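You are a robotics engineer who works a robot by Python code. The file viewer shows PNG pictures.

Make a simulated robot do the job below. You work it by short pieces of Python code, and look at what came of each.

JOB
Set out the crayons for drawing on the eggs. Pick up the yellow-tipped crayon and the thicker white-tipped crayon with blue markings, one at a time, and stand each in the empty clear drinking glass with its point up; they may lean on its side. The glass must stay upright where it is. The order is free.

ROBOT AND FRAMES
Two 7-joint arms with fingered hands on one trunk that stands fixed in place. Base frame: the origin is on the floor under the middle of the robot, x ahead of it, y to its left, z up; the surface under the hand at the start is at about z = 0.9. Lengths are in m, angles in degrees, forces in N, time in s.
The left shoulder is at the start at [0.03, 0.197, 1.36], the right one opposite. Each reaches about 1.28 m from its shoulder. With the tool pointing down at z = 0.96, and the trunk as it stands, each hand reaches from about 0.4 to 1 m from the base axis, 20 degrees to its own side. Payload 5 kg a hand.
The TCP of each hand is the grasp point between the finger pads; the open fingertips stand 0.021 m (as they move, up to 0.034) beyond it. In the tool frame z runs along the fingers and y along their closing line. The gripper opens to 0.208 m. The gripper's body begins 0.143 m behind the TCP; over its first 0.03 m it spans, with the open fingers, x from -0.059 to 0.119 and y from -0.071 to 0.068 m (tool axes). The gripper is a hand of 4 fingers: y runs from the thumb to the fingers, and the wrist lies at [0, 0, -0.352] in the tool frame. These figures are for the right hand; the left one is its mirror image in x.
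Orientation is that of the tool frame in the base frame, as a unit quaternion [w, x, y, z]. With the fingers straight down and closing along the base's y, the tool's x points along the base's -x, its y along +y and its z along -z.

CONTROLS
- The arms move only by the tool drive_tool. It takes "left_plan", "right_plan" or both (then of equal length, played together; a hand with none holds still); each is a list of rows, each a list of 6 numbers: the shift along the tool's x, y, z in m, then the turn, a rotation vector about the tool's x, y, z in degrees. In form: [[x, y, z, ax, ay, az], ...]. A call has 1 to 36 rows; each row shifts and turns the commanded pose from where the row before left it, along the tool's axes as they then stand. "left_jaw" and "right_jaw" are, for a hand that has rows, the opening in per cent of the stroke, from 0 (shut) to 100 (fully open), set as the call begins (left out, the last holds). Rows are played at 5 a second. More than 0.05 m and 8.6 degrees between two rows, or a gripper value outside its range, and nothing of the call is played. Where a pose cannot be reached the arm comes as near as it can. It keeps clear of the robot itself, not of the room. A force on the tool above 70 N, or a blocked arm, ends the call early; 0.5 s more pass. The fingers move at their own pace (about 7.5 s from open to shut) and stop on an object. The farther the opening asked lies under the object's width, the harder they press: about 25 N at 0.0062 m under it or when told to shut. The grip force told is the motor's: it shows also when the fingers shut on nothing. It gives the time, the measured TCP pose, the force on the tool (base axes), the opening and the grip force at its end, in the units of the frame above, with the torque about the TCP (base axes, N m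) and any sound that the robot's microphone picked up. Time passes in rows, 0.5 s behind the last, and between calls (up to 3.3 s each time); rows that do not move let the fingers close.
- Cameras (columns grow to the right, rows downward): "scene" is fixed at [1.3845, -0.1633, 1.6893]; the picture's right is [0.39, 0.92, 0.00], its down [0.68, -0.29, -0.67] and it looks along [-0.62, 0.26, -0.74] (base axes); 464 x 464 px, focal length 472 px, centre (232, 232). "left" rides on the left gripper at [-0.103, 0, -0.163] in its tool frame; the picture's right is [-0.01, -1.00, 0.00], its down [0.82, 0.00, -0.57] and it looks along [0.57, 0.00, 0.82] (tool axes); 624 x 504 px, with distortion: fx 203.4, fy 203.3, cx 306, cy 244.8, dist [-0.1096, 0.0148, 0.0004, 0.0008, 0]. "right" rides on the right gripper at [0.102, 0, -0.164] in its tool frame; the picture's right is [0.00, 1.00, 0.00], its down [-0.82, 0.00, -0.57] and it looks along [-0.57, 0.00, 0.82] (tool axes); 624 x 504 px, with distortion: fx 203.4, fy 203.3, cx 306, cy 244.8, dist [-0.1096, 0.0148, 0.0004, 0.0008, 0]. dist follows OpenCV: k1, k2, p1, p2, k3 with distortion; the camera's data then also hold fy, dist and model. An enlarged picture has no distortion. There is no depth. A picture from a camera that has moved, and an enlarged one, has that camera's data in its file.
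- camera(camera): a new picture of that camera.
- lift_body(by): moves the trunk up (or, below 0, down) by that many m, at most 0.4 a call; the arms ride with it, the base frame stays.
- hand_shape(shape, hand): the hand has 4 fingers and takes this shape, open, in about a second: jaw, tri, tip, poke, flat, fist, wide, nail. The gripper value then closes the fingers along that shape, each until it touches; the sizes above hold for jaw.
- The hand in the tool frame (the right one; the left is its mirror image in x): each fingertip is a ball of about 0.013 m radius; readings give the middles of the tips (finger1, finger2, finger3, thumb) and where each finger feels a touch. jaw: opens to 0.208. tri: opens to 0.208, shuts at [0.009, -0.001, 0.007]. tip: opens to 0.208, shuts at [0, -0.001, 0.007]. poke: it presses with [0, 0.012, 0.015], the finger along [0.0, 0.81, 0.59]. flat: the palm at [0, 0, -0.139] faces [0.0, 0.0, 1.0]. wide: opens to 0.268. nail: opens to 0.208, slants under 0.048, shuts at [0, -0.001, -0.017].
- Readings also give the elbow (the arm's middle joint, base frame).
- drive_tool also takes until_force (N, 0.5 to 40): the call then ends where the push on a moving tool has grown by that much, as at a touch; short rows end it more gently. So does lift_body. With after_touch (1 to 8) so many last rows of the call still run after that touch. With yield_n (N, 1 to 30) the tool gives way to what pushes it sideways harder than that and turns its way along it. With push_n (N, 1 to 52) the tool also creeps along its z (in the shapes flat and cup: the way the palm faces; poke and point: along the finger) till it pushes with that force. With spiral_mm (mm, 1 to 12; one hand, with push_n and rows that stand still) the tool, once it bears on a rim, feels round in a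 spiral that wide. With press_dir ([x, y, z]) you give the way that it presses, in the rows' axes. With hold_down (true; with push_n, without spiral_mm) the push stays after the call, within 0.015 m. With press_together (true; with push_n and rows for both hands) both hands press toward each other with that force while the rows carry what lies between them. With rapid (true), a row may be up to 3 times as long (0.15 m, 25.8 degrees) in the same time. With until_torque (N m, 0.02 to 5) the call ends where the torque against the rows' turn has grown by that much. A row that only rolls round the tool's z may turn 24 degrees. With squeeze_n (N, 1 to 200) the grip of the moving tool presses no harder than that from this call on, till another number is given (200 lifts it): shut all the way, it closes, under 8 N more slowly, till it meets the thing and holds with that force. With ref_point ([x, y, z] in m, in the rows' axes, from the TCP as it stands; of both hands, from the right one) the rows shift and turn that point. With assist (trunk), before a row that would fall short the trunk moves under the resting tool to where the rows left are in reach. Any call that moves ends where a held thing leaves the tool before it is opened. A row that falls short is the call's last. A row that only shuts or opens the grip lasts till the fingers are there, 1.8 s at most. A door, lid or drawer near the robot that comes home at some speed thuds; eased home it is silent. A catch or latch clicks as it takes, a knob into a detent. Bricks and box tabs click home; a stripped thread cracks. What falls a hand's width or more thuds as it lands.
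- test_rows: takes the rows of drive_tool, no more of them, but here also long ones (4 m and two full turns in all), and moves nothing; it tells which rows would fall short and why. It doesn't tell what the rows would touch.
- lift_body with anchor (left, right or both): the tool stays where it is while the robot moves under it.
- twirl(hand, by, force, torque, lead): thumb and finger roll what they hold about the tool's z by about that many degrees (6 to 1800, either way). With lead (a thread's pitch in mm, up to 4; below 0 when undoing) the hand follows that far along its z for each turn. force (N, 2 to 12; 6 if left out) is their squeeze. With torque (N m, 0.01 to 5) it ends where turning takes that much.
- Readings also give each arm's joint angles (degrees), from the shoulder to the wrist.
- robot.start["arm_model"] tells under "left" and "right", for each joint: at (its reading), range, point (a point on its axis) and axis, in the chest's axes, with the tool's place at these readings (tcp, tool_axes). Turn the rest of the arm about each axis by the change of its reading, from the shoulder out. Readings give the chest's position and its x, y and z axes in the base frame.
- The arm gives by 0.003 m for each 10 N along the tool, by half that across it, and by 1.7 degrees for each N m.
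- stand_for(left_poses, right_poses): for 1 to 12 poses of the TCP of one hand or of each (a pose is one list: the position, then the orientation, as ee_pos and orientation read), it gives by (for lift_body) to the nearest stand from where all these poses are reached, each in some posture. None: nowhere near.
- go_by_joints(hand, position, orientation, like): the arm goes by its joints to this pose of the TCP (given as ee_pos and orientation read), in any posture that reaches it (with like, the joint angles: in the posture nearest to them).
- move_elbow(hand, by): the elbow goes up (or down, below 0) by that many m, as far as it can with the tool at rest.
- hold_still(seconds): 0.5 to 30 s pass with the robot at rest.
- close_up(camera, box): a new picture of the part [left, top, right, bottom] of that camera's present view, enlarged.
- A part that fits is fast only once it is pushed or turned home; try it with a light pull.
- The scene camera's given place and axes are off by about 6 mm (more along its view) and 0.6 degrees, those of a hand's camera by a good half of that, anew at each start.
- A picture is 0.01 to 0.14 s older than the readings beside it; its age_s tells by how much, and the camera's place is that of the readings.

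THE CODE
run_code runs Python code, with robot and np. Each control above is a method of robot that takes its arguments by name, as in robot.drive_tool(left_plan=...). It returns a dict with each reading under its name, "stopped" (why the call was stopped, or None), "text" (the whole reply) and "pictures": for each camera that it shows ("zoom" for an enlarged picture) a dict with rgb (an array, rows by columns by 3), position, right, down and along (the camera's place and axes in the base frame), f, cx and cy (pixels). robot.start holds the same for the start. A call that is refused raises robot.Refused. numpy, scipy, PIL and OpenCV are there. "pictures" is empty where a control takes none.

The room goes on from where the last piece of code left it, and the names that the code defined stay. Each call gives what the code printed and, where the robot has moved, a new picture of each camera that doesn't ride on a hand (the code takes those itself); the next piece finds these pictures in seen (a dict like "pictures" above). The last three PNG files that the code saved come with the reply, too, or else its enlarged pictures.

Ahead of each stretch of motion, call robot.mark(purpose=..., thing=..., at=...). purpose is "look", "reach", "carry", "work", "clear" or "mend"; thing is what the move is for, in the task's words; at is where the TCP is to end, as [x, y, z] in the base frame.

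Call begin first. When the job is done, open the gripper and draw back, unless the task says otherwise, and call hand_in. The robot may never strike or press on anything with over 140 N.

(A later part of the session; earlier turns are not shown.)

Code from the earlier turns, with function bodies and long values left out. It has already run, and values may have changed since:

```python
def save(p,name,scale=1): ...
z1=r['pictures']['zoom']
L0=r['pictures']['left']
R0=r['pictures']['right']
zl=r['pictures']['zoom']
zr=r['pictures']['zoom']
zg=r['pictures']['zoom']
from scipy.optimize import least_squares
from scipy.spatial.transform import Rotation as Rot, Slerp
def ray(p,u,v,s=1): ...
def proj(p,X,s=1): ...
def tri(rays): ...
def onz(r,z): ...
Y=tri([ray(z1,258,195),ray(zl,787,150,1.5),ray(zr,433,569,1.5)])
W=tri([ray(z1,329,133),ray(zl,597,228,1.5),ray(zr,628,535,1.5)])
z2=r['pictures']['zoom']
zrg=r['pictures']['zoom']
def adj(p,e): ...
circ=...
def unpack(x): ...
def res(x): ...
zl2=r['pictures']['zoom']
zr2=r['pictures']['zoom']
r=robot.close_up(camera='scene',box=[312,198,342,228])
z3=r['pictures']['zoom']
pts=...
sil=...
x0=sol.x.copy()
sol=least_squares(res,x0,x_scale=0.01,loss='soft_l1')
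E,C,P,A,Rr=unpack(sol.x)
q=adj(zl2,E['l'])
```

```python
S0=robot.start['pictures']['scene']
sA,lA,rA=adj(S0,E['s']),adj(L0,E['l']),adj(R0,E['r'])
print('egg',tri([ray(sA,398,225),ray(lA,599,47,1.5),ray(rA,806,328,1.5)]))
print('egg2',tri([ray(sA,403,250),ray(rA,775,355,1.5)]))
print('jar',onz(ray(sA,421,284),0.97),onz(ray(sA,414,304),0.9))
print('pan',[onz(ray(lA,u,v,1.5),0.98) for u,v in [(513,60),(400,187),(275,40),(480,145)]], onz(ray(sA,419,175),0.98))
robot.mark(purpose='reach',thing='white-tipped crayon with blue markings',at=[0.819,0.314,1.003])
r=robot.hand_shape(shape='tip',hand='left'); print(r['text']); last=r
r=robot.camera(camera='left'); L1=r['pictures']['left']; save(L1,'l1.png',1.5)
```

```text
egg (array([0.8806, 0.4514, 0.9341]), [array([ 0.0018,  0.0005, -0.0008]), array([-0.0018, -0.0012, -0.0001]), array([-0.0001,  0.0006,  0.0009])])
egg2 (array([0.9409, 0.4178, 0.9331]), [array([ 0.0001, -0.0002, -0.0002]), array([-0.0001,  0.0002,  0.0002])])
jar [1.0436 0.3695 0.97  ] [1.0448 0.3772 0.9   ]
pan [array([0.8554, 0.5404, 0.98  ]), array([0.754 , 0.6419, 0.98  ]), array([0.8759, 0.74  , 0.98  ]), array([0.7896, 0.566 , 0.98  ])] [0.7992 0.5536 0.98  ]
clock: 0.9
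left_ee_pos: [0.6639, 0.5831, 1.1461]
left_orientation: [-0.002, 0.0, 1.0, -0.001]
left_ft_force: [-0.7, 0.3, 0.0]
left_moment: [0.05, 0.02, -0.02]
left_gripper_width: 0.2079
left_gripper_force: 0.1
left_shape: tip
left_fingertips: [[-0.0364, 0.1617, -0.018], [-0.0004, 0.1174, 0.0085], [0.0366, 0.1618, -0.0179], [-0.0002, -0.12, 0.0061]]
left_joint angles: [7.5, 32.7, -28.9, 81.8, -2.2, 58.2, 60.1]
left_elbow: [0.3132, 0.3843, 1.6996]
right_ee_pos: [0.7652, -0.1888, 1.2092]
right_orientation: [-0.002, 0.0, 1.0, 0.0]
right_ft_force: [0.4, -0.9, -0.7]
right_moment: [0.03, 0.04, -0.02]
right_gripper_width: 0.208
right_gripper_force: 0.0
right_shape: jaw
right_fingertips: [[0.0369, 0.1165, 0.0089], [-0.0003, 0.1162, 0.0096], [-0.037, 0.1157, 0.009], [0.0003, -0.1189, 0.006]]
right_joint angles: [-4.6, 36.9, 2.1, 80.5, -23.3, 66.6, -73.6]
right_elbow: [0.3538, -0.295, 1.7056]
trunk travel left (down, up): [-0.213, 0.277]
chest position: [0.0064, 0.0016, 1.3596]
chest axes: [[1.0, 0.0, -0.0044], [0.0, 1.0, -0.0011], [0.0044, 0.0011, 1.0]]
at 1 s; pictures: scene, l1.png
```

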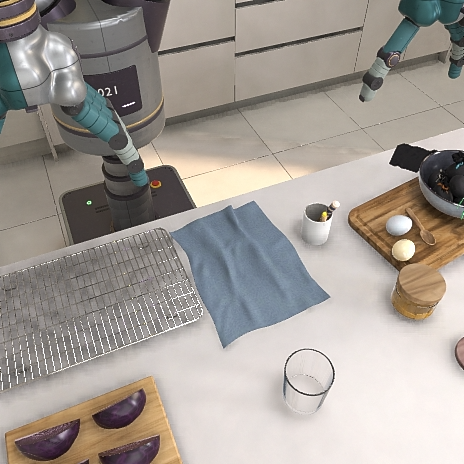

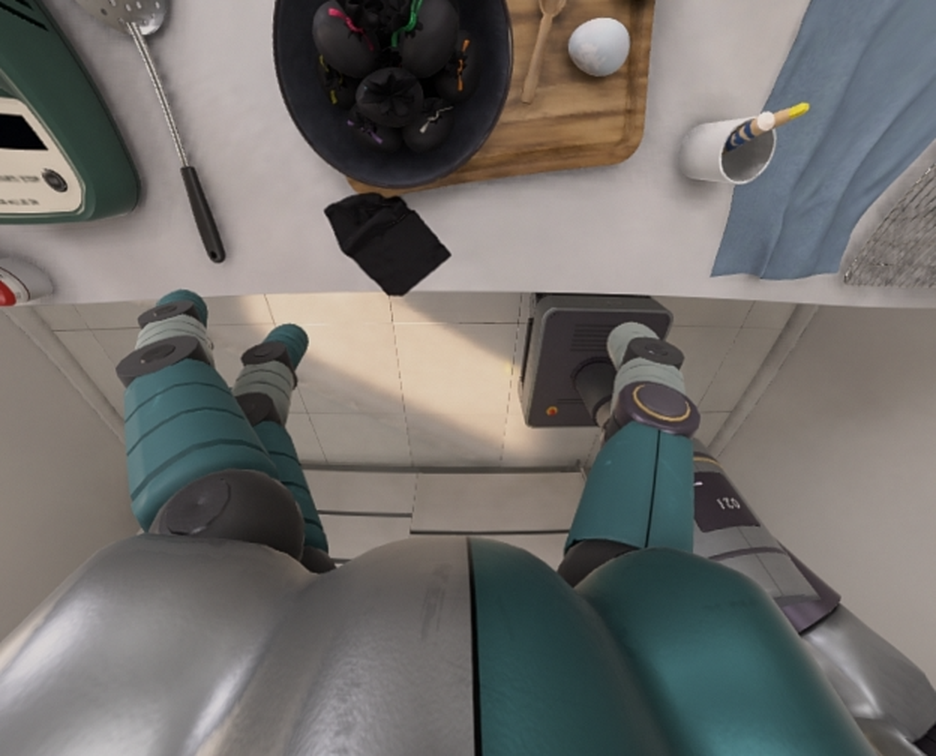

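```python
def unit(v): v=np.array(v,float); return v/np.linalg.norm(v)
def Rq(q): return Rot.from_quat([q[1],q[2],q[3],q[0]]).as_matrix()
def qR(R): q=Rot.from_matrix(R).as_quat(); return [q[3],q[0],q[1],q[2]]
def graspR(a,phi,beta):
    h=np.array([np.cos(np.radians(phi)),np.sin(np.radians(phi)),0]); y=unit(h+np.array([0,0,-(h@a)/a[2]]))
    f=np.cross(y,a); z=-a*np.cos(np.radians(beta))+f*np.sin(np.radians(beta))
    return np.c_[np.cross(y,z),y,z]
def dseg(X,tip,a,L=0.11):
    t=np.clip((tip-X)@a,0,L); return np.linalg.norm(X-(tip-a*t))
def drim(X,c): return np.hypot(np.hypot(X[0]-c[0],X[1]-c[1])-c[3]+0.001,X[2]-c[2])
egg=np.array([0.8806,0.4514,0.9341]); egg2=np.array([0.9409,0.4178,0.9331])
for phi in (55,60,65,70,75):
  for beta in (45,55,65):
    R=graspR(A['W'],phi,beta); G=P['W']-0.015*A['W']; T=G-0.007*R[:,2]
    f3=T+R@[0.0366,0.162,-0.018]; f1=T+R@[-0.0366,0.162,-0.018]
    th=[G-R[:,1]*d for d in(0.02,0.028)]; fi=[G+R[:,1]*d for d in(0.02,0.028)]
    print(phi,beta,'f3',f3,'egg clr',round(min(np.linalg.norm(f3-egg),np.linalg.norm(f1-egg),np.linalg.norm(f1-egg2))-0.013-0.026,3),'thumb-Y',[round(dseg(t,P['Y'],A['Y'])-0.0192,4) for t in th],'rim',[round(drim(t,C['cr'])-0.013,4) for t in th+fi],R[:,2])
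M=robot.start['arm_model']['left']
def fk(q,chest=np.array([0.0064,0.0016,1.3596])):
    p=np.array(M['tcp']); R=np.array(M['tool_axes']).T; pts=np.array(M['point'],float)
    for i in range(6,-1,-1):
        Ri=Rot.from_rotvec(unit(M['axis'][i])*np.radians(q[i]-M['at'][i])).as_matrix(); o=np.array(M['point'][i])
        p=o+Ri@(p-o); R=Ri@R; pts[i+1:]=o+(pts[i+1:]-o)@Ri.T
    return p+chest,R,pts+chest
for az in (-20,-10,0):
  for tilt in (30,35,40,45,50):
    R=graspR(np.array([0,0,1.]),90+az,tilt); T=np.array([1.13,0.082,1.008])
    w=T-0.352*R[:,2]
    print(az,tilt,round(np.linalg.norm(w-[0.03,0.197,1.36]),3),robot.stand_for(left_poses=[list(T)+qR(R),list(T+[0,0,0.11])+qR(R)])['text'][:150])
```

```text
55 45 f3 [0.8735 0.4643 0.9466] egg clr -0.02 thumb-Y [np.float64(0.0097), np.float64(0.0122)] rim [np.float64(0.025), np.float64(0.0313), np.float64(0.0135), np.float64(0.0177)] [ 0.2855 -0.514  -0.8089]
55 55 f3 [0.8724 0.4622 0.9393] egg clr -0.024 thumb-Y [np.float64(0.0097), np.float64(0.0122)] rim [np.float64(0.025), np.float64(0.0313), np.float64(0.0135), np.float64(0.0177)] [ 0.4179 -0.5679 -0.7091]
55 65 f3 [0.8725 0.4594 0.9321] egg clr -0.027 thumb-Y [np.float64(0.0097), np.float64(0.0122)] rim [np.float64(0.025), np.float64(0.0313), np.float64(0.0135), np.float64(0.0177)] [ 0.5376 -0.6046 -0.5878]
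60 45 f3 [0.8607 0.4694 0.9509] egg clr -0.007 thumb-Y [np.float64(0.008), np.float64(0.01)] rim [np.float64(0.0245), np.float64(0.0297), np.float64(0.0139), np.float64(0.018)] [ 0.3167 -0.465  -0.8267]
60 55 f3 [0.8597 0.4674 0.9435] egg clr -0.011 thumb-Y [np.float64(0.008), np.float64(0.01)] rim [np.float64(0.0245), np.float64(0.0297), np.float64(0.0139), np.float64(0.018)] [ 0.454  -0.5112 -0.7297]
60 65 f3 [0.8599 0.4648 0.9362] egg clr -0.014 thumb-Y [np.float64(0.008), np.float64(0.01)] rim [np.float64(0.0245), np.float64(0.0297), np.float64(0.0139), np.float64(0.018)] [ 0.5775 -0.5419 -0.6106]
65 45 f3 [0.8474 0.4733 0.9555] egg clr 0.006 thumb-Y [np.float64(0.0063), np.float64(0.0077)] rim [np.float64(0.0237), np.float64(0.0279), np.float64(0.0142), np.float64(0.0184)] [ 0.344  -0.4125 -0.8435]
65 55 f3 [0.8465 0.4715 0.948 ] egg clr 0.003 thumb-Y [np.float64(0.0063), np.float64(0.0077)] rim [np.float64(0.0237), np.float64(0.0279), np.float64(0.0142), np.float64(0.0184)] [ 0.4857 -0.4504 -0.7492]
65 65 f3 [0.8469 0.4692 0.9407] egg clr -0.0 thumb-Y [np.float64(0.0063), np.float64(0.0077)] rim [np.float64(0.0237), np.float64(0.0279), np.float64(0.0142), np.float64(0.0184)] [ 0.6125 -0.4746 -0.6321]
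70 45 f3 [0.8337 0.4761 0.9604] egg clr 0.02 thumb-Y [np.float64(0.0046), np.float64(0.0053)] rim [np.float64(0.0228), np.float64(0.026), np.float64(0.0144), np.float64(0.0187)] [ 0.3671 -0.3568 -0.859 ]
70 55 f3 [0.8329 0.4744 0.9529] egg clr 0.017 thumb-Y [np.float64(0.0046), np.float64(0.0053)] rim [np.float64(0.0228), np.float64(0.026), np.float64(0.0144), np.float64(0.0187)] [ 0.5124 -0.3858 -0.7672]
70 65 f3 [0.8334 0.4723 0.9455] egg clr 0.014 thumb-Y [np.float64(0.0046), np.float64(0.0053)] rim [np.float64(0.0228), np.float64(0.026), np.float64(0.0144), np.float64(0.0187)] [ 0.6421 -0.4031 -0.6521]
75 45 f3 [0.8198 0.4775 0.9656] egg clr 0.027 thumb-Y [np.float64(0.0028), np.float64(0.0029)] rim [np.float64(0.0217), np.float64(0.0241), np.float64(0.0147), np.float64(0.0189)] [ 0.3856 -0.2981 -0.8732]
75 55 f3 [0.819  0.4761 0.958 ] egg clr 0.03 thumb-Y [np.float64(0.0028), np.float64(0.0029)] rim [np.float64(0.0217), np.float64(0.0241), np.float64(0.0147), np.float64(0.0189)] [ 0.5338 -0.3178 -0.7836]
75 65 f3 [0.8195 0.4742 0.9505] egg clr 0.028 thumb-Y [np.float64(0.0028), np.float64(0.0029)] rim [np.float64(0.0217), np.float64(0.0241), np.float64(0.0147), np.float64(0.0189)] [ 0.6658 -0.3279 -0.6702]
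-20 30 0.937 by: None
-20 35 0.914 by: None
-20 40 0.892 by: None
-20 45 0.873 by: 0.0
-20 50 0.856 by: 0.0
-10 30 0.932 by: None
-10 35 0.907 by: None
-10 40 0.884 by: None
-10 45 0.864 by: 0.0
-10 50 0.847 by: 0.0
0 30 0.932 by: None
0 35 0.908 by: None
0 40 0.885 by: None
0 45 0.865 by: 0.0
0 50 0.848 by: 0.0
at 1 s; pictures: scene
```

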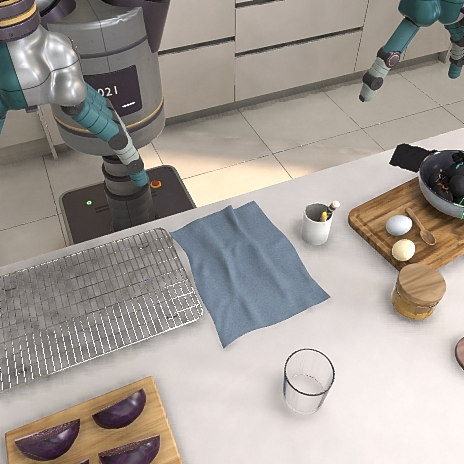

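```python
def pose(r): return np.array(r['left_ee_pos']),Rq(r['left_orientation'])
def rows_from(p0,R0,poses):
    out=[]
    for p,R in poses:
        out.append([float(v) for v in np.r_[R0.T@(p-p0),np.degrees(Rot.from_matrix(R0.T@R).as_rotvec())]]); p0,R0=p,R
    return out
def bez(c,t):
    c=[np.array(v,float) for v in c]
    while len(c)>1: c=[(1-t)*a+t*b for a,b in zip(c[:-1],c[1:])]
    return c[0]
def sm(t): t=np.clip(t,0,1); return t*t*(3-2*t)
def slerp(R0,R1,t): return R0@Rot.from_rotvec(Rot.from_matrix(R0.T@R1).as_rotvec()*t).as_matrix()
def path(ctrl,R0,R1,n,r0=0,r1=1):
    return [(bez(ctrl,sm(i/n)),slerp(R0,R1,sm((i/n-r0)/(r1-r0)))) for i in range(1,n+1)]
def show(r):
    print('\n'.join(l for l in r['text'].split('\n') if not l.startswith(('right','trunk','chest axes'))), '\nstopped:',r['stopped'])
RW=graspR(A['W'],69,58); GW=P['W']+[0,0,0.001]-0.015*A['W']; TW=GW-0.007*RW[:,2]
back=unit(A['W']-RW[:,2])
preW=TW+0.05*back
p0=(np.array(robot.start['left_ee_pos'])+np.array(last['left_ee_pos']))/2; R0_=pose(last)[1]
ps=path([p0,preW+0.09*back,preW],R0_,RW,30,0,0.9)
rows=rows_from(p0,R0_,ps)
print(TW,preW,np.abs(rows).max(0))
for p,R in ps[::3]: print(p,p+R@[0.0366,0.162,-0.018])
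print(robot.test_rows(left_plan=rows+rows_from(preW,RW,[(TW,RW),(TW+0.1*A['W'],RW)]))['text'])
```

```text
[0.8171 0.3148 1.0001] [0.8115 0.3296 1.0475] [0.0095 0.0145 0.0101 1.1413 2.1131 0.8363]
[0.666  0.5827 1.146 ] [0.6296 0.7448 1.1635]
[0.6781 0.5625 1.1446] [0.6435 0.7254 1.1576]
[0.7004 0.5252 1.1411] [0.6697 0.6893 1.1454]
[0.7274 0.4796 1.1344] [0.703  0.6447 1.1276]
[0.7542 0.4339 1.1239] [0.7381 0.5991 1.1053]
[0.777  0.3944 1.1097] [0.7706 0.5587 1.0801]
[0.7937 0.3646 1.0928] [0.7973 0.527  1.0541]
[0.8041 0.3452 1.0752] [0.8162 0.5056 1.0301]
[0.8094 0.3347 1.0598] [0.8268 0.4935 1.0111]
[0.8113 0.3304 1.0497] [0.8299 0.4889 1.0003]
every row is in reach
left fingertips at the last pose, as now bent (base frame): [[0.926, 0.475, 1.094], [0.897, 0.428, 1.062], [0.87, 0.484, 1.047], [0.814, 0.214, 1.12]]
at 1 s; pictures: scene
```

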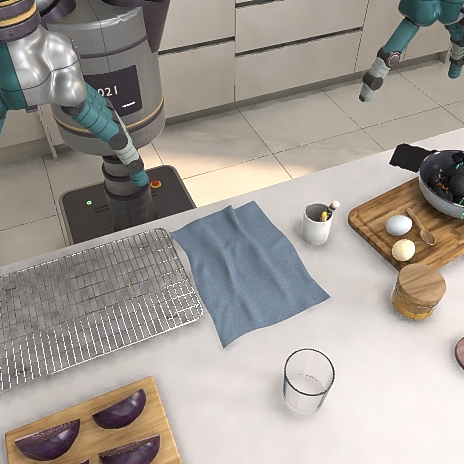

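```python
robot.mark(purpose='reach',thing='white-tipped crayon with blue markings',at=[float(v) for v in TW])
last=robot.drive_tool(left_plan=rows,left_jaw=14.5); show(last)
cmd=(preW.copy(),RW.copy())
p,R=pose(last); print(p-preW,np.degrees(Rot.from_matrix(R@RW.T).as_rotvec()), fk(last['left_joint angles'],np.array(last['chest position']))[0])
L2=robot.camera(camera='left')['pictures']['left']; save(L2,'l2.png',1.5)
zl3=robot.close_up(camera='left',box=[246,180,376,300])['pictures']['zoom']; save(zl3,'zl3.png',2)
z4=robot.close_up(camera='scene',box=[285,145,395,255])['pictures']['zoom']; save(z4,'z4.png',2)
```

```text
clock: 7.9
left_ee_pos: [0.8118, 0.3284, 1.0498]
left_orientation: [0.322, 0.125, 0.922, -0.172]
left_ft_force: [-0.4, 1.2, 0.5]
left_moment: [0.04, 0.06, -0.02]
left_gripper_width: 0.0307
left_gripper_force: 0.1
left_shape: tip
left_fingertips: [[-0.0374, 0.1608, -0.0166], [-0.0005, 0.0277, 0.0093], [0.0368, 0.1611, -0.015], [0.0005, -0.0312, 0.0053]]
left_joint angles: [40.1, 38.6, 20.2, 102.5, 34.2, 15.9, 10.1]
left_elbow: [0.2908, 0.5044, 1.6197]
left joints allow a turn about the tool's z of: [270.0, -190.0]
chest position: [0.0063, 0.0015, 1.3596] 
stopped: None
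[ 0.0003 -0.0012  0.0023] [ 0.3182 -0.0409  0.3947] [0.8083 0.3283 1.0607]
at 8 s; pictures: scene, l2.png, zl3.png, z4.png
```

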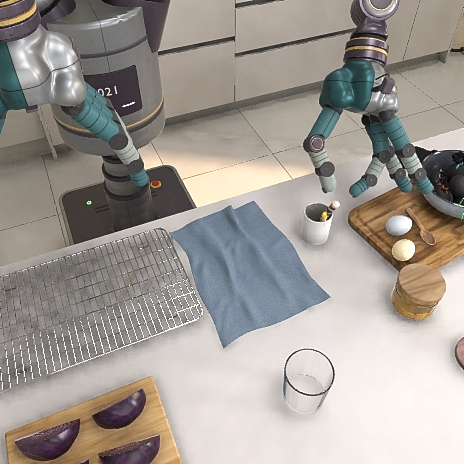

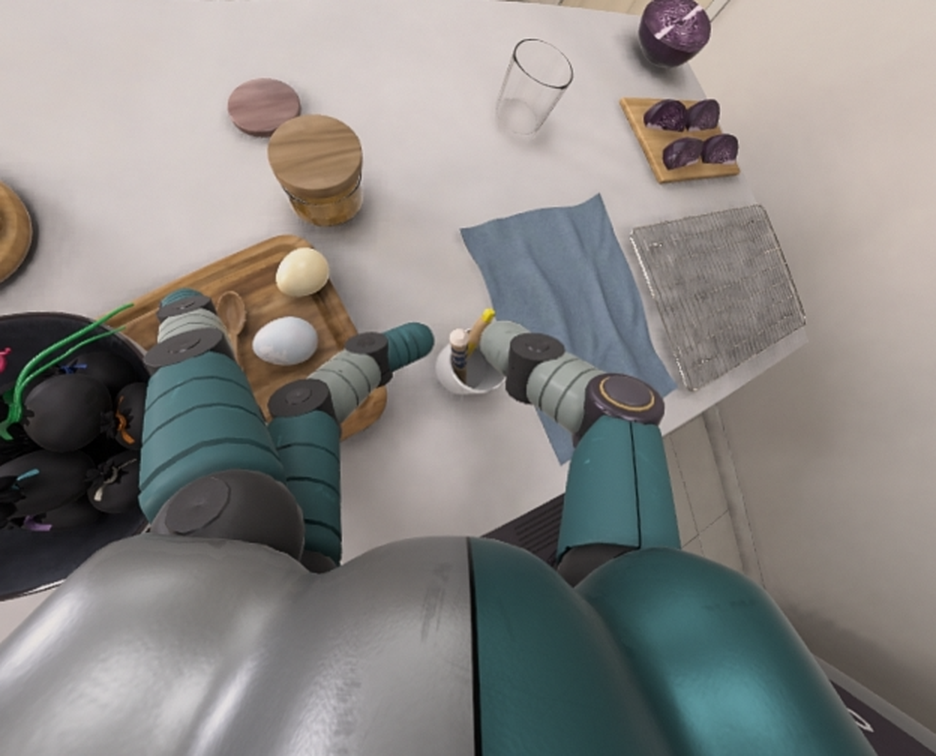

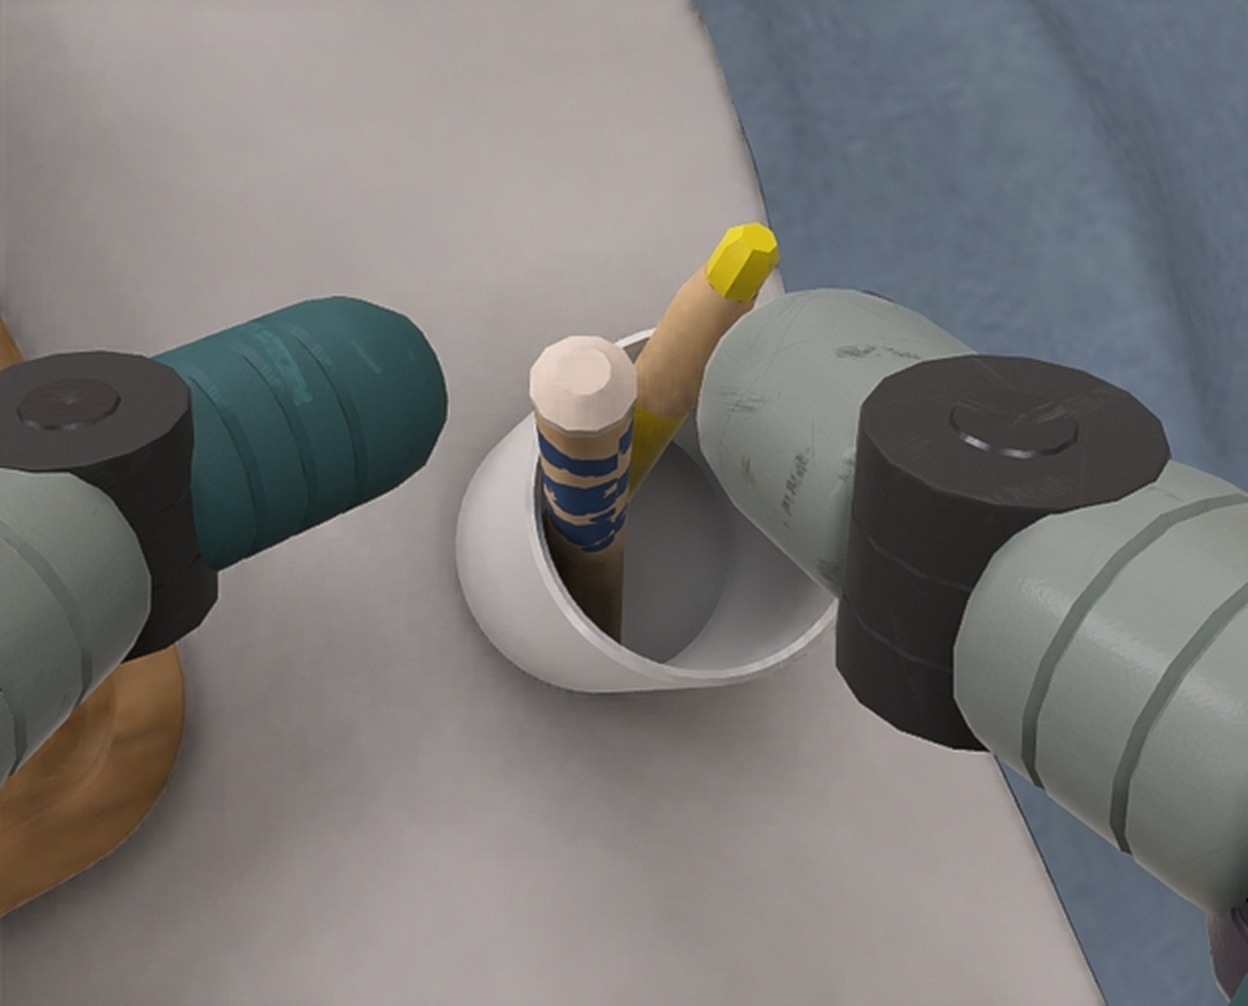

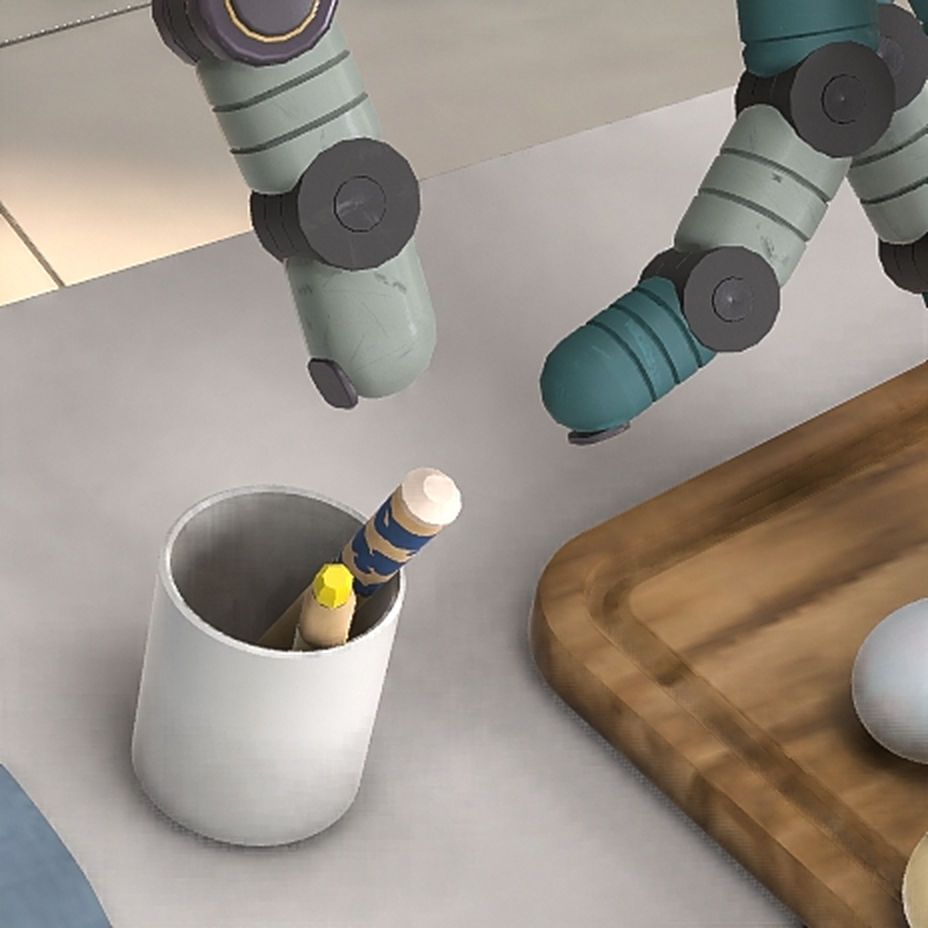

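```python
zlg=robot.close_up(camera='left',box=[315,20,405,95])['pictures']['zoom']; save(zlg,'zlg.png',1.5)
rd1=last
def cam_l(p,rd,em,ep):
    # em: mount error in tool frame, ep: pose error in base frame (about TCP)
    T,R=pose(rd); q=adj(p,np.r_[R@em[:3],R@em[3:]])
    Rr_=Rot.from_rotvec(ep[3:]).as_matrix()
    return adj(q,np.r_[ep[:3]+Rr_@(q['position']-T)-(q['position']-T),ep[3:]])
balls={1:[('s',z4,2,[(541,385),(550,412),(565,427),(550,358)]),('h',zl3,2,[(447,400),(436,352),(405,314),(350,296),(437,440),(415,472)])],
       3:[('s',z4,2,[(436,340),(425,375),(400,394),(375,398)]),('h',zl3,2,[(698,420),(705,370),(735,322),(785,293),(825,289),(705,458)])]}
pts2={'Y':(757,237),'W':(583,371)}
circ2={'cr':[(zl3,2,[(531,500),(537,570),(575,635),(640,675),(710,687),(780,670),(830,630),(645,330)])],'cb':[(zl3,2,[(456,540),(470,480),(505,435),(470,605),(510,660),(570,689)])]}
sil2={'W':[(537,440),(545,510),(632,440),(627,530),(622,620)],'Y':[(650,338),(675,298),(660,460),(637,492)]}
def res2(x):
    o=list(res(x[:41])); o[6:12]=[0]*6
    E,C,P,A,Rr=unpack(x); em=x[41:47]; ep=x[47:53]; rb={1:x[53],3:x[54]}
    R=pose(robot.start)[1]
    d=E['l']-np.r_[R@em[:3],R@em[3:]]
    o+=list(em[:3]/.003)+list(em[3:]/np.radians(.3))+list(d[:3]/.0012)+list(d[3:]/np.radians(.15))+list(ep[:3]/.0012)+list(ep[3:]/np.radians(.15))
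    H=lambda p:cam_l(p,rd1,em,ep)
    T,R=pose(rd1); T=T+ep[:3]; R=Rot.from_rotvec(ep[3:]).as_matrix()@R
    for k,l in balls.items():
        c=T+R@rd1['left_fingertips'][k]
        for cc,p,s,uv in l:
            q=adj(p,E['s']) if cc=='s' else H(p)
            for u,v in uv:
                oo,dd=ray(q,u,v,s); o.append((np.linalg.norm(np.cross(dd,c-oo))-rb[k])/0.001)
    for k,(u,v) in pts2.items():
        oo,dd=ray(H(zl3),u,v,2); o+=list(np.cross(dd,P[k]-oo)/0.0004)
    for k,l in circ2.items():
        cx,cy,cz,cr=C[k]
        for p,s,uv in l:
            q=H(p)
            for u,v in uv:
                X=onz(ray(q,u,v,s),cz); o.append((np.hypot(X[0]-cx,X[1]-cy)-cr)/0.0007)
    q=H(zl3)
    for k,uv in sil2.items():
        for u,v in uv:
            oo,dd=ray(q,u,v,2); n=unit(np.cross(dd,A[k])); o.append((abs(n@(P[k]-oo))-Rr[k])/0.0005)
    return np.array(o)
sol2=least_squares(res2,np.r_[sol.x,np.zeros(12),.013,.015],x_scale=0.01,loss='soft_l1')
E,C,P,A,Rr=unpack(sol2.x); print(sol2.cost,len(sol2.fun)); print(E);print({k:np.array(v) for k,v in C.items()});print(P,A,Rr); print(sol2.x[41:]); print(np.round(sol2.fun[158:],1))
```

```text
23.022032043650256 225
{'s': array([-0.0077,  0.002 ,  0.0015,  0.0029,  0.0028, -0.0031]), 'l': array([-0.0023, -0.0017,  0.0033, -0.0006, -0.0036,  0.0014]), 'r': array([-0.0009, -0.0004,  0.0012, -0.0018, -0.0001,  0.004 ])}
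{'cr': array([0.8007, 0.2884, 0.9726, 0.0308]), 'cb': array([0.8007, 0.2884, 0.9013, 0.0303]), 'gr': array([1.1154, 0.0853, 0.9917, 0.04  ]), 'gb': array([1.1154, 0.0853, 0.9013, 0.0347])}
{'Y': array([0.8352, 0.2778, 1.0067]), 'W': array([0.8233, 0.3127, 1.0123])} {'Y': array([ 0.3564, -0.2687,  0.8948]), 'W': array([0.3556, 0.1174, 0.9272])} {'Y': np.float64(0.006172548791951922), 'W': np.float64(0.006985832433346735)}
[ 0.0029 -0.0017 -0.0031  0.0002 -0.0022 -0.0006 -0.0002 -0.0001 -0.0004
  0.0009 -0.0004 -0.0001  0.0123  0.0162]
[ 1.  -0.6 -1.   0.  -0.4 -0.1  0.5  0.   0.1 -0.2 -0.5  0.3 -0.1 -0.1
 -0.4  0.3 -0.2 -0.   0.3 -0.  -0.   0.  -0.1 -0.1  0.1 -0.  -0.2 -0.
 -0.5  0.5  0.3 -0.5 -0.1  0.3  0.5  0.2 -0.3 -0.4 -0.5  0.2 -0.2 -0.2
  0.7 -0.2 -1.5  0.4  1.2  0.3  0.1  0.1 -0.1  0.2 -0.1  0.2  0.3 -0.5
  0.  -0.   0.7 -0.4  0.5  0.3  0.1  0.  -0.2  0.5  0.1]
at 8 s; pictures: zlg.png
```

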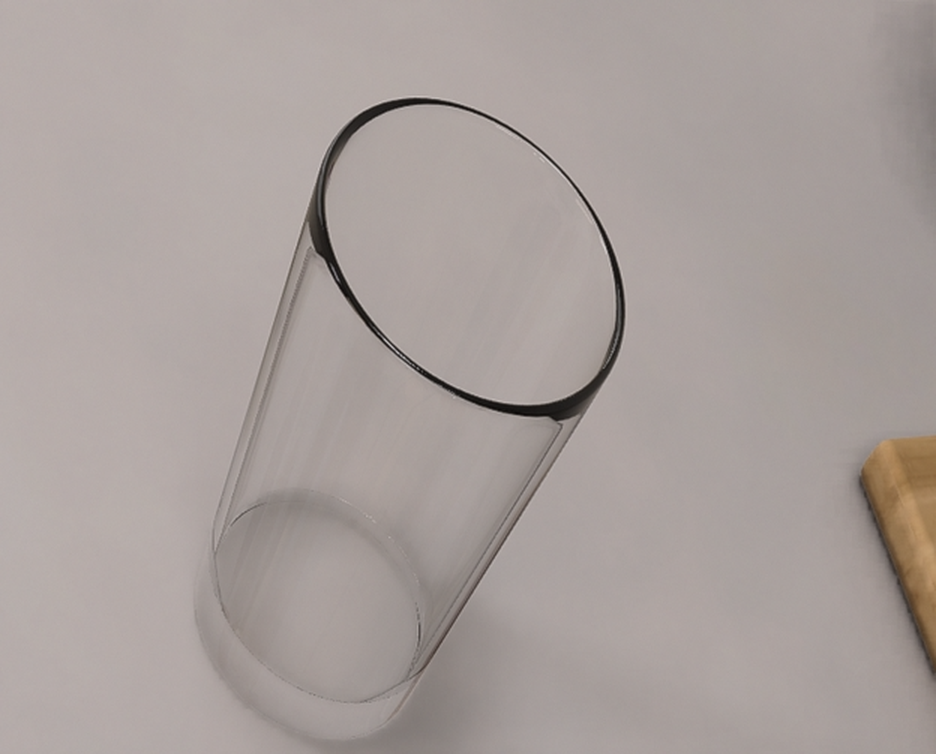

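```python
circ2['gr']=[(zlg,1.5,[(316,195),(340,132),(410,98),(490,118),(570,175),(618,265),(624,330),(595,390),(540,414),(460,398),(380,338),(335,275)])]
sol2=least_squares(res2,sol2.x,x_scale=0.01,loss='soft_l1')
E,C,P,A,Rr=unpack(sol2.x); em=sol2.x[41:47]; ep=sol2.x[47:53]
print(sol2.cost);print({k:np.array(v) for k,v in C.items()});print(P,A,Rr); print(sol2.x[41:])
fl=[(cam_l(zlg,rd1,em,ep),1.5,[(216,560),(235,515),(290,488),(370,520),(420,625),(405,680),(345,702),(270,672),(225,610)]),
    (adj(zg,E['s']),2,[(270,425),(385,386),(480,405),(560,462),(610,550),(430,780),(300,745)]),
    (adj(zrg,E['r']),1.5,[(260,308),(330,333),(420,310),(463,240),(440,185),(375,168),(290,190),(240,260)])]
s=least_squares(lambda c:[np.linalg.norm(onz(ray(q,u,v,sc),c[2])[:2]-c[:2])-c[3] for q,sc,uv in fl for u,v in uv],[1.115,.085,.91,.03]); GF=s.x; print('glass floor',GF,np.abs(s.fun).max())
T,R=pose(rd1); T=T+ep[:3]
def intool(q,u,v,sc):
    o,d=ray(q,u,v,sc); o=R.T@(o-T); d=R.T@d; return o-d*o[0]/d[0]
q=adj(z4,E['s'])
nail=[intool(q,*uv,2) for uv in[(316,362),(333,382),(350,404)]]; print(nail, 'knuckle',intool(q,335,215,2), 'fnail',intool(q,598,436,2),'fknuckle',intool(q,705,290,2))
Lh=cam_l(L2,rd1,em,ep)
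egg=tri([ray(adj(S0,E['s']),398,225),ray(adj(L0,E['l']),599,47,1.5),ray(adj(R0,E['r']),806,328,1.5),ray(Lh,285,341,1.5)])[0]; print(egg,[onz(ray(Lh,u,v,1.5),egg[2])-egg for u,v in[(253,345),(317,338),(288,365),(285,317)]])
for sg in (0.012,0.015):
 for phi in (62,65,67,69):
  for beta in (52,58):
    Rg=graspR(A['W'],phi,beta); G=P['W']-sg*A['W']; Tg=G-0.007*Rg[:,2]
    f3=Tg+Rg@[0.0368,0.161,-0.015]
    th=[Tg+Rg@[0,-d,0.0053] for d in(0.022,0.031)]
    nl=min(dseg(Tg+Rg@(n+[0,dy,0]),P['Y'],A['Y']) for n in nail for dy in (0,0.009))
    print(sg,phi,beta,'egg',round(np.linalg.norm(f3-egg)-0.013-0.026,3),'thumb-Y',np.array([dseg(t,P['Y'],A['Y'])-0.016-0.005 for t in th]),'nail',round(nl-0.005,4),'Ytip in tool',Rg.T@(P['Y']-Tg))
```

```text
25.481458519790166
{'cr': array([0.8011, 0.2884, 0.9733, 0.0308]), 'cb': array([0.8011, 0.2884, 0.9021, 0.0303]), 'gr': array([1.1147, 0.0847, 0.9922, 0.0398]), 'gb': array([1.1147, 0.0847, 0.9021, 0.0346])}
{'Y': array([0.8356, 0.2775, 1.0073]), 'W': array([0.8237, 0.3125, 1.0129])} {'Y': array([ 0.3561, -0.2708,  0.8944]), 'W': array([0.3557, 0.1171, 0.9273])} {'Y': np.float64(0.006178196474231426), 'W': np.float64(0.006986608336591124)}
[ 0.0028 -0.0018 -0.0044 -0.     -0.0047 -0.0008  0.0001 -0.0001 -0.0001
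  0.0003 -0.0015  0.0004  0.0123  0.0162]
glass floor [1.1148 0.0848 0.9118 0.0327] 0.0018562181684862317
[array([ 0.    , -0.0433,  0.0143]), array([ 0.    , -0.0382,  0.0183]), array([ 0.    , -0.0331,  0.0229])] knuckle [ 0.     -0.0447 -0.0205] fnail [0.     0.0311 0.0215] fknuckle [-0.      0.0521 -0.017 ]
[0.8782 0.45   0.9397] [array([0.0072, 0.0294, 0.    ]), array([-0.0048, -0.0274,  0.    ]), array([-0.0208,  0.005 ,  0.    ]), array([ 0.0237, -0.0054,  0.    ])]
0.012 62 52 egg -0.007 thumb-Y [0.0077 0.0099] nail 0.0098 Ytip in tool [-0.0235 -0.0227  0.0257]
0.012 62 58 egg -0.009 thumb-Y [0.0078 0.01  ] nail 0.009 Ytip in tool [-0.0214 -0.0227  0.0281]
0.012 65 52 egg 0.001 thumb-Y [0.0066 0.0084] nail 0.0084 Ytip in tool [-0.0228 -0.0242  0.0248]
0.012 65 58 egg -0.001 thumb-Y [0.0066 0.0085] nail 0.0075 Ytip in tool [-0.0208 -0.0242  0.027 ]
0.012 67 52 egg 0.007 thumb-Y [0.0058 0.0074] nail 0.0074 Ytip in tool [-0.0222 -0.0252  0.0241]
0.012 67 58 egg 0.005 thumb-Y [0.0059 0.0075] nail 0.0066 Ytip in tool [-0.0203 -0.0252  0.0263]
0.012 69 52 egg 0.013 thumb-Y [0.0051 0.0063] nail 0.0065 Ytip in tool [-0.0217 -0.0261  0.0234]
0.012 69 58 egg 0.011 thumb-Y [0.0051 0.0064] nail 0.0056 Ytip in tool [-0.0198 -0.0261  0.0255]
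0.015 62 52 egg -0.007 thumb-Y [0.0072 0.0096] nail 0.0097 Ytip in tool [-0.0259 -0.0227  0.0239]
0.015 62 58 egg -0.009 thumb-Y [0.0072 0.0097] nail 0.0089 Ytip in tool [-0.024  -0.0227  0.0265]
0.015 65 52 egg 0.001 thumb-Y [0.006  0.0082] nail 0.0083 Ytip in tool [-0.0251 -0.0242  0.0229]
0.015 65 58 egg -0.001 thumb-Y [0.0061 0.0083] nail 0.0075 Ytip in tool [-0.0233 -0.0242  0.0254]
0.015 67 52 egg 0.007 thumb-Y [0.0053 0.0072] nail 0.0074 Ytip in tool [-0.0246 -0.0252  0.0222]
0.015 67 58 egg 0.005 thumb-Y [0.0054 0.0073] nail 0.0065 Ytip in tool [-0.0229 -0.0252  0.0247]
0.015 69 52 egg 0.013 thumb-Y [0.0045 0.0062] nail 0.0064 Ytip in tool [-0.024  -0.0261  0.0215]
0.015 69 58 egg 0.011 thumb-Y [0.0046 0.0062] nail 0.0056 Ytip in tool [-0.0224 -0.0261  0.0239]
at 8 s; pictures: none, as the robot has not moved
```

```python
GW=P['W']-0.0145*A['W']; RW=graspR(A['W'],69,58); TW=GW-0.007*RW[:,2]
T,R=pose(last); T=T+ep[:3]
robot.mark(purpose='reach',thing='white-tipped crayon with blue markings',at=[float(v) for v in TW])
rows=rows_from(T,R,path([T,TW],R,RW,10))
last=robot.drive_tool(left_plan=rows,until_force=5); show(last); cmd=(TW.copy(),RW.copy())
p,R=pose(last); print(p-TW,np.degrees(Rot.from_matrix(R@RW.T).as_rotvec()))
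zl4=robot.close_up(camera='left',box=[246,170,376,290])['pictures']['zoom']; save(zl4,'zl4.png',1.5)
z5=robot.close_up(camera='scene',box=[290,160,380,250])['pictures']['zoom']; save(z5,'z5.png',2)
q=cam_l(zl4,last,em,np.zeros(6)); print(proj(q,[P['W'],P['Y']],1.5))
```

```text
clock: 10.6
left_ee_pos: [0.8153, 0.3129, 1.0041]
left_orientation: [0.322, 0.129, 0.92, -0.182]
left_ft_force: [1.3, -0.4, -0.5]
left_moment: [0.0, 0.03, 0.02]
left_gripper_width: 0.0307
left_gripper_force: 0.1
left_shape: tip
left_fingertips: [[-0.0374, 0.1608, -0.0166], [-0.0005, 0.0277, 0.0093], [0.0368, 0.1611, -0.015], [0.0005, -0.0312, 0.0053]]
left_joint angles: [42.4, 44.1, 23.0, 101.4, 34.3, 13.0, 6.8]
left_elbow: [0.3067, 0.5194, 1.5771]
left joints allow a turn about the tool's z of: [270.0, -190.0]
chest position: [0.0066, 0.0016, 1.3596] 
stopped: None
[ 0.0006 -0.0008 -0.0004] [-0.323  -0.1083 -0.4396]
[[421.7323 334.9724]
 [582.286  209.7381]]
at 11 s; pictures: scene, zl4.png, z5.png
```

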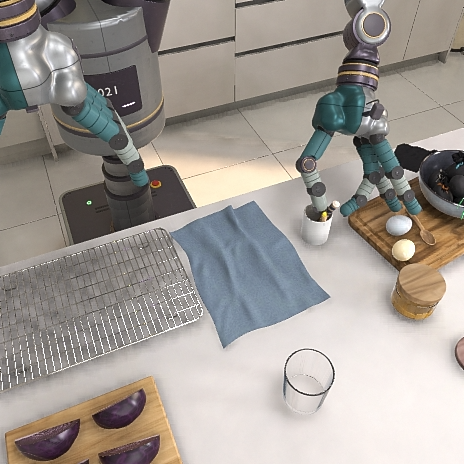

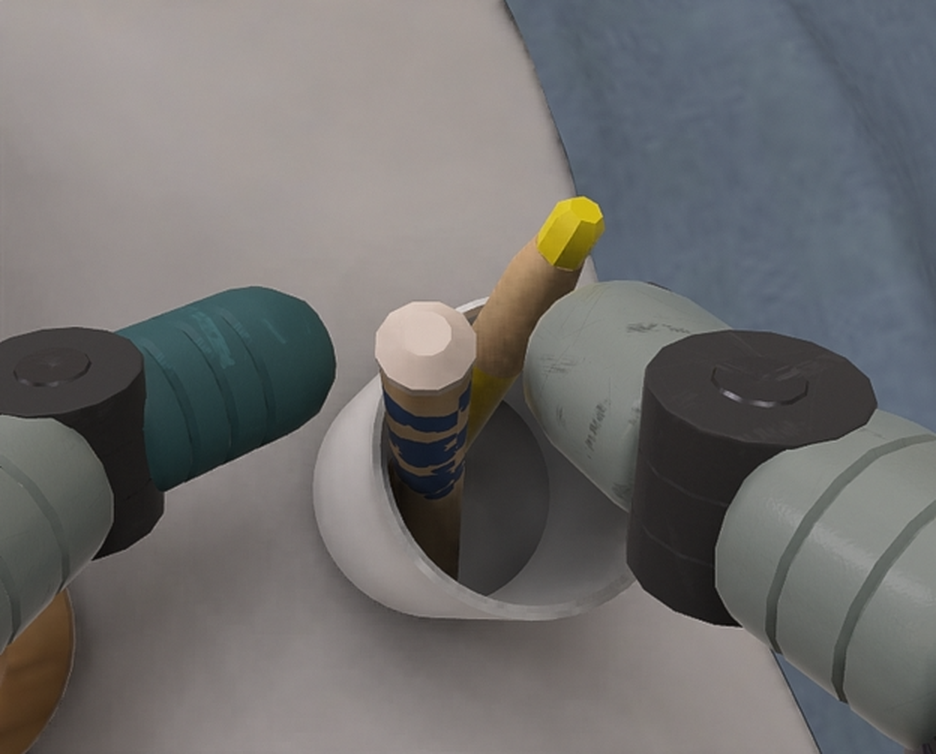

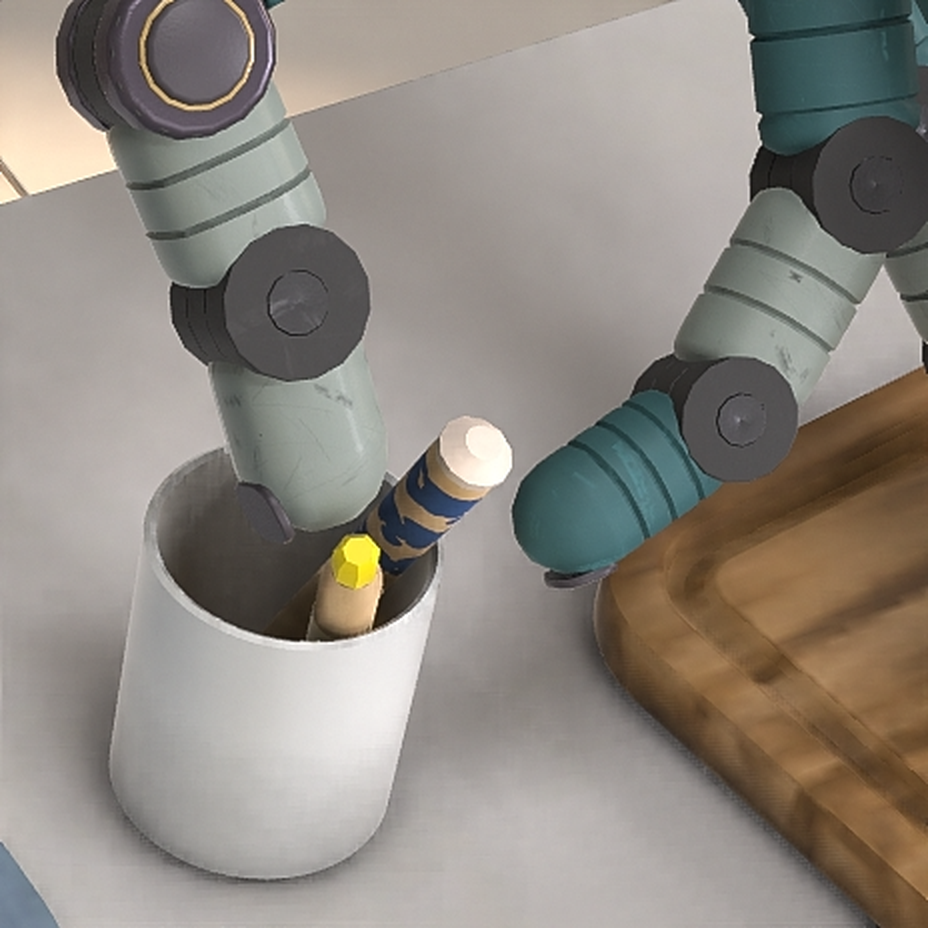

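```python
def fitball(obs,c0,r0):
    f=lambda c:[np.linalg.norm(np.cross(ray(q,u,v,s)[1],c[:3]-q['position']))-c[3] for q,s,uv in obs for u,v in uv]+[(c[3]-r0)*0.5]
    s=least_squares(f,np.r_[c0,r0],x_scale=0.01); return s.x,np.abs(s.fun).max()
qh=cam_l(zl4,last,em,np.zeros(6)); qs=adj(z5,E['s']); T,R=pose(last)
Wt,e=tri([ray(qh,426,335,1.5),ray(qs,483,440,2)]); print(Wt,e)
fb,e1=fitball([(qh,1.5,[(336,365),(328,330),(305,301),(262,287),(330,392),(312,418)]),(qs,2,[(512,515),(520,545),(540,567),(520,484),(538,462)])],T+R@[0,.028,.009],.0125)
tb,e2=fitball([(qh,1.5,[(523,380),(529,342),(551,306),(589,284),(620,281),(530,410)]),(qs,2,[(387,455),(380,492),(355,520),(320,530),(234,465)])],T+R@[0,-.031,.005],.016)
print(R.T@(fb[:3]-T),fb[3],e1,R.T@(tb[:3]-T),tb[3],e2)
mid=(fb[:3]*0.53+tb[:3]*0.47); f=np.cross(R[:,1],A['W'])
print('s',(Wt-mid)@A['W'],'fwd offset of crayon',(Wt-mid)@f,'nominal',(Wt-T-0.007*R[:,2])@f)
```

```text
[0.8234 0.3122 1.0137] [array([ 0.,  0., -0.]), array([-0., -0.,  0.])]
[-0.0009  0.0271  0.0091] 0.012424848964883743 0.00028222607932235425 [-0.0006 -0.0307  0.0068] 0.015032076873658703 0.00048396156317064877
s 0.015233466093129972 fwd offset of crayon -0.0026259026480443238 nominal -0.001305007473412083
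at 11 s; pictures: none, as the robot has not moved
```

```python
d=R.T@(-0.002*f)
robot.mark(purpose='reach',thing='white-tipped crayon with blue markings',at=[float(v) for v in TW-0.002*f])
last=robot.drive_tool(left_plan=[[*map(float,d),0,0,0]]+[[0]*6]*4,left_jaw=0,squeeze_n=10); show(last); cmd=(TW-0.002*f,RW)
zl5=robot.close_up(camera='left',box=[246,170,376,290])['pictures']['zoom']; save(zl5,'zl5.png',1.5)
z6=robot.close_up(camera='scene',box=[290,160,380,250])['pictures']['zoom']; save(z6,'z6.png',2)
```

```text
clock: 12.1
left_ee_pos: [0.8127, 0.3148, 1.0046]
left_orientation: [0.322, 0.129, 0.92, -0.182]
left_ft_force: [0.9, 0.3, -0.5]
left_mean force: [0.03, 0.01, 0.09]
left_moment: [-0.03, -0.02, 0.01]
left_gripper_width: 0.0114
left_gripper_force: 9.8
left_shape: tip
left_fingertips: [[-0.0373, 0.1494, -0.0067], [0.0002, 0.0145, 0.0076], [0.0369, 0.1486, -0.0074], [0.0002, -0.0212, 0.0046]]
left_touch: [-, [-0.0008, 0.0048, 0.0092], -, [-0.0022, -0.0088, 0.0068]]
left_joint angles: [42.6, 43.9, 23.1, 101.7, 34.3, 13.0, 6.7]
left_elbow: [0.3089, 0.525, 1.5781]
left joints allow a turn about the tool's z of: [270.0, -190.0]
chest position: [0.0065, 0.0016, 1.3596] 
stopped: None
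at 12 s; pictures: scene, zl5.png, z6.png
```

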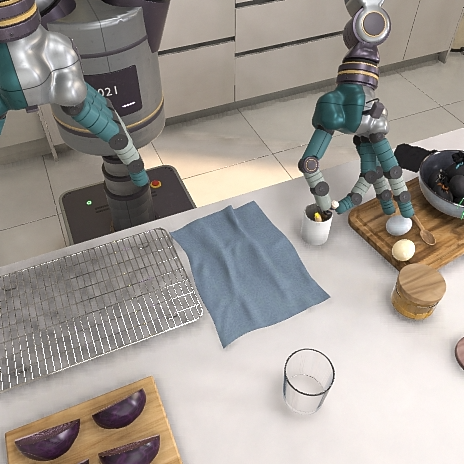

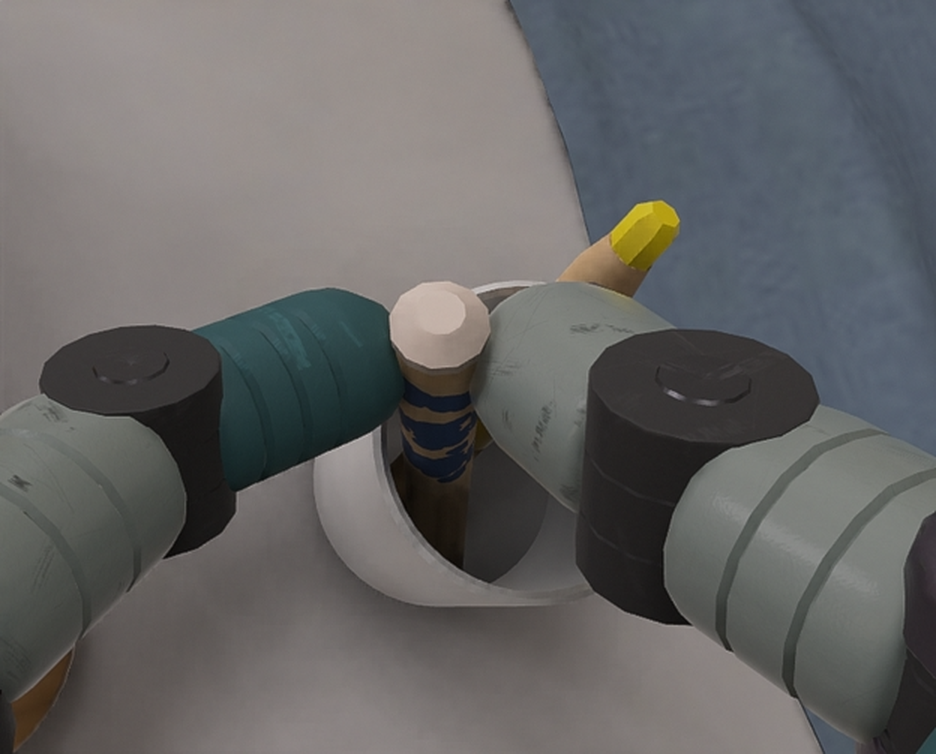

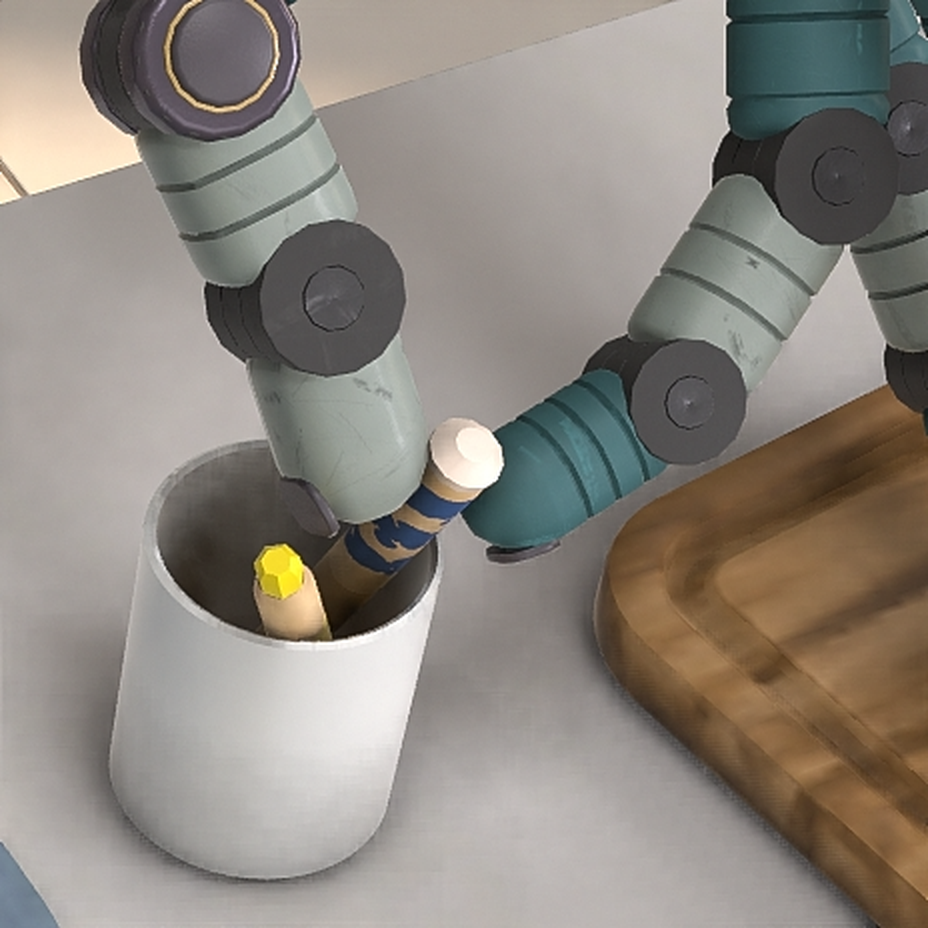

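```python
def fitcr(tips,sils,r,a0):
    tp,e=tri([ray(q,u,v,s) for q,s,(u,v) in tips])
    def f(x):
        a=unit([x[0],x[1],1]); o=[]
        for q,s,uv in sils:
            for u,v in uv:
                oo,d=ray(q,u,v,s); o.append(abs(unit(np.cross(d,a))@(tp-oo))-r)
        return o
    s=least_squares(f,np.array(a0[:2])/a0[2],gtol=1e-14,ftol=1e-14); return tp,unit([*s.x,1]),np.abs(e).max(),np.abs(s.fun).max()
qh=cam_l(zl5,last,em,np.zeros(6)); qs=adj(z6,E['s'])
tp,a,e1,e2=fitcr([(qh,1.5,(441,313)),(qs,2,(477,442))],[(qh,1.5,[(402,430),(411,500),(473,450),(466,530)]),(qs,2,[(340,533),(315,563),(445,528),(400,570),(345,622)])],0.007,A['W']); print(tp,a,e1,e2)
T,R=cmd
up=T+0.115*unit(a+A['W'])
rows=rows_from(T,R,path([T,up],R,R,11))
robot.mark(purpose='carry',thing='white-tipped crayon with blue markings',at=[1.125,0.083,1.016])
last=robot.drive_tool(left_plan=rows); show(last); cmd=(up,R); print(pose(last)[0]-up)
zl6=robot.close_up(camera='left',box=[246,190,376,310])['pictures']['zoom']; save(zl6,'zl6.png',2)
z7=robot.close_up(camera='scene',box=[290,160,390,260])['pictures']['zoom']; save(z7,'z7.png',2)
zr3=robot.close_up(camera='right',box=[480,160,590,250])['pictures']['zoom']; save(zr3,'zr3.png',2)
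```

```text
[0.8233 0.3107 1.0137] [0.3609 0.12   0.9249] 0.0001 0.0012861248284260262
clock: 15.0
left_ee_pos: [0.8534, 0.3289, 1.1126]
left_orientation: [0.322, 0.129, 0.92, -0.182]
left_ft_force: [-0.9, 0.0, 0.2]
left_moment: [-0.02, -0.01, 0.05]
left_gripper_width: 0.0113
left_gripper_force: 10.4
left_shape: tip
left_fingertips: [[-0.037, 0.1303, 0.0042], [0.0002, 0.0145, 0.0076], [0.0372, 0.1303, 0.0052], [0.0002, -0.0212, 0.0046]]
left_touch: [-, [-0.0008, 0.005, 0.0093], -, [-0.0018, -0.0092, 0.0068]]
left_joint angles: [31.7, 36.2, 13.2, 95.3, 31.7, 24.3, 18.8]
left_elbow: [0.3053, 0.4694, 1.6451]
left joints allow a turn about the tool's z of: [260.0, -180.0]
chest position: [0.0066, 0.0014, 1.3596] 
stopped: None
[-0.0008  0.0007  0.001 ]
at 15 s; pictures: scene, zl6.png, z7.png, zr3.png
```

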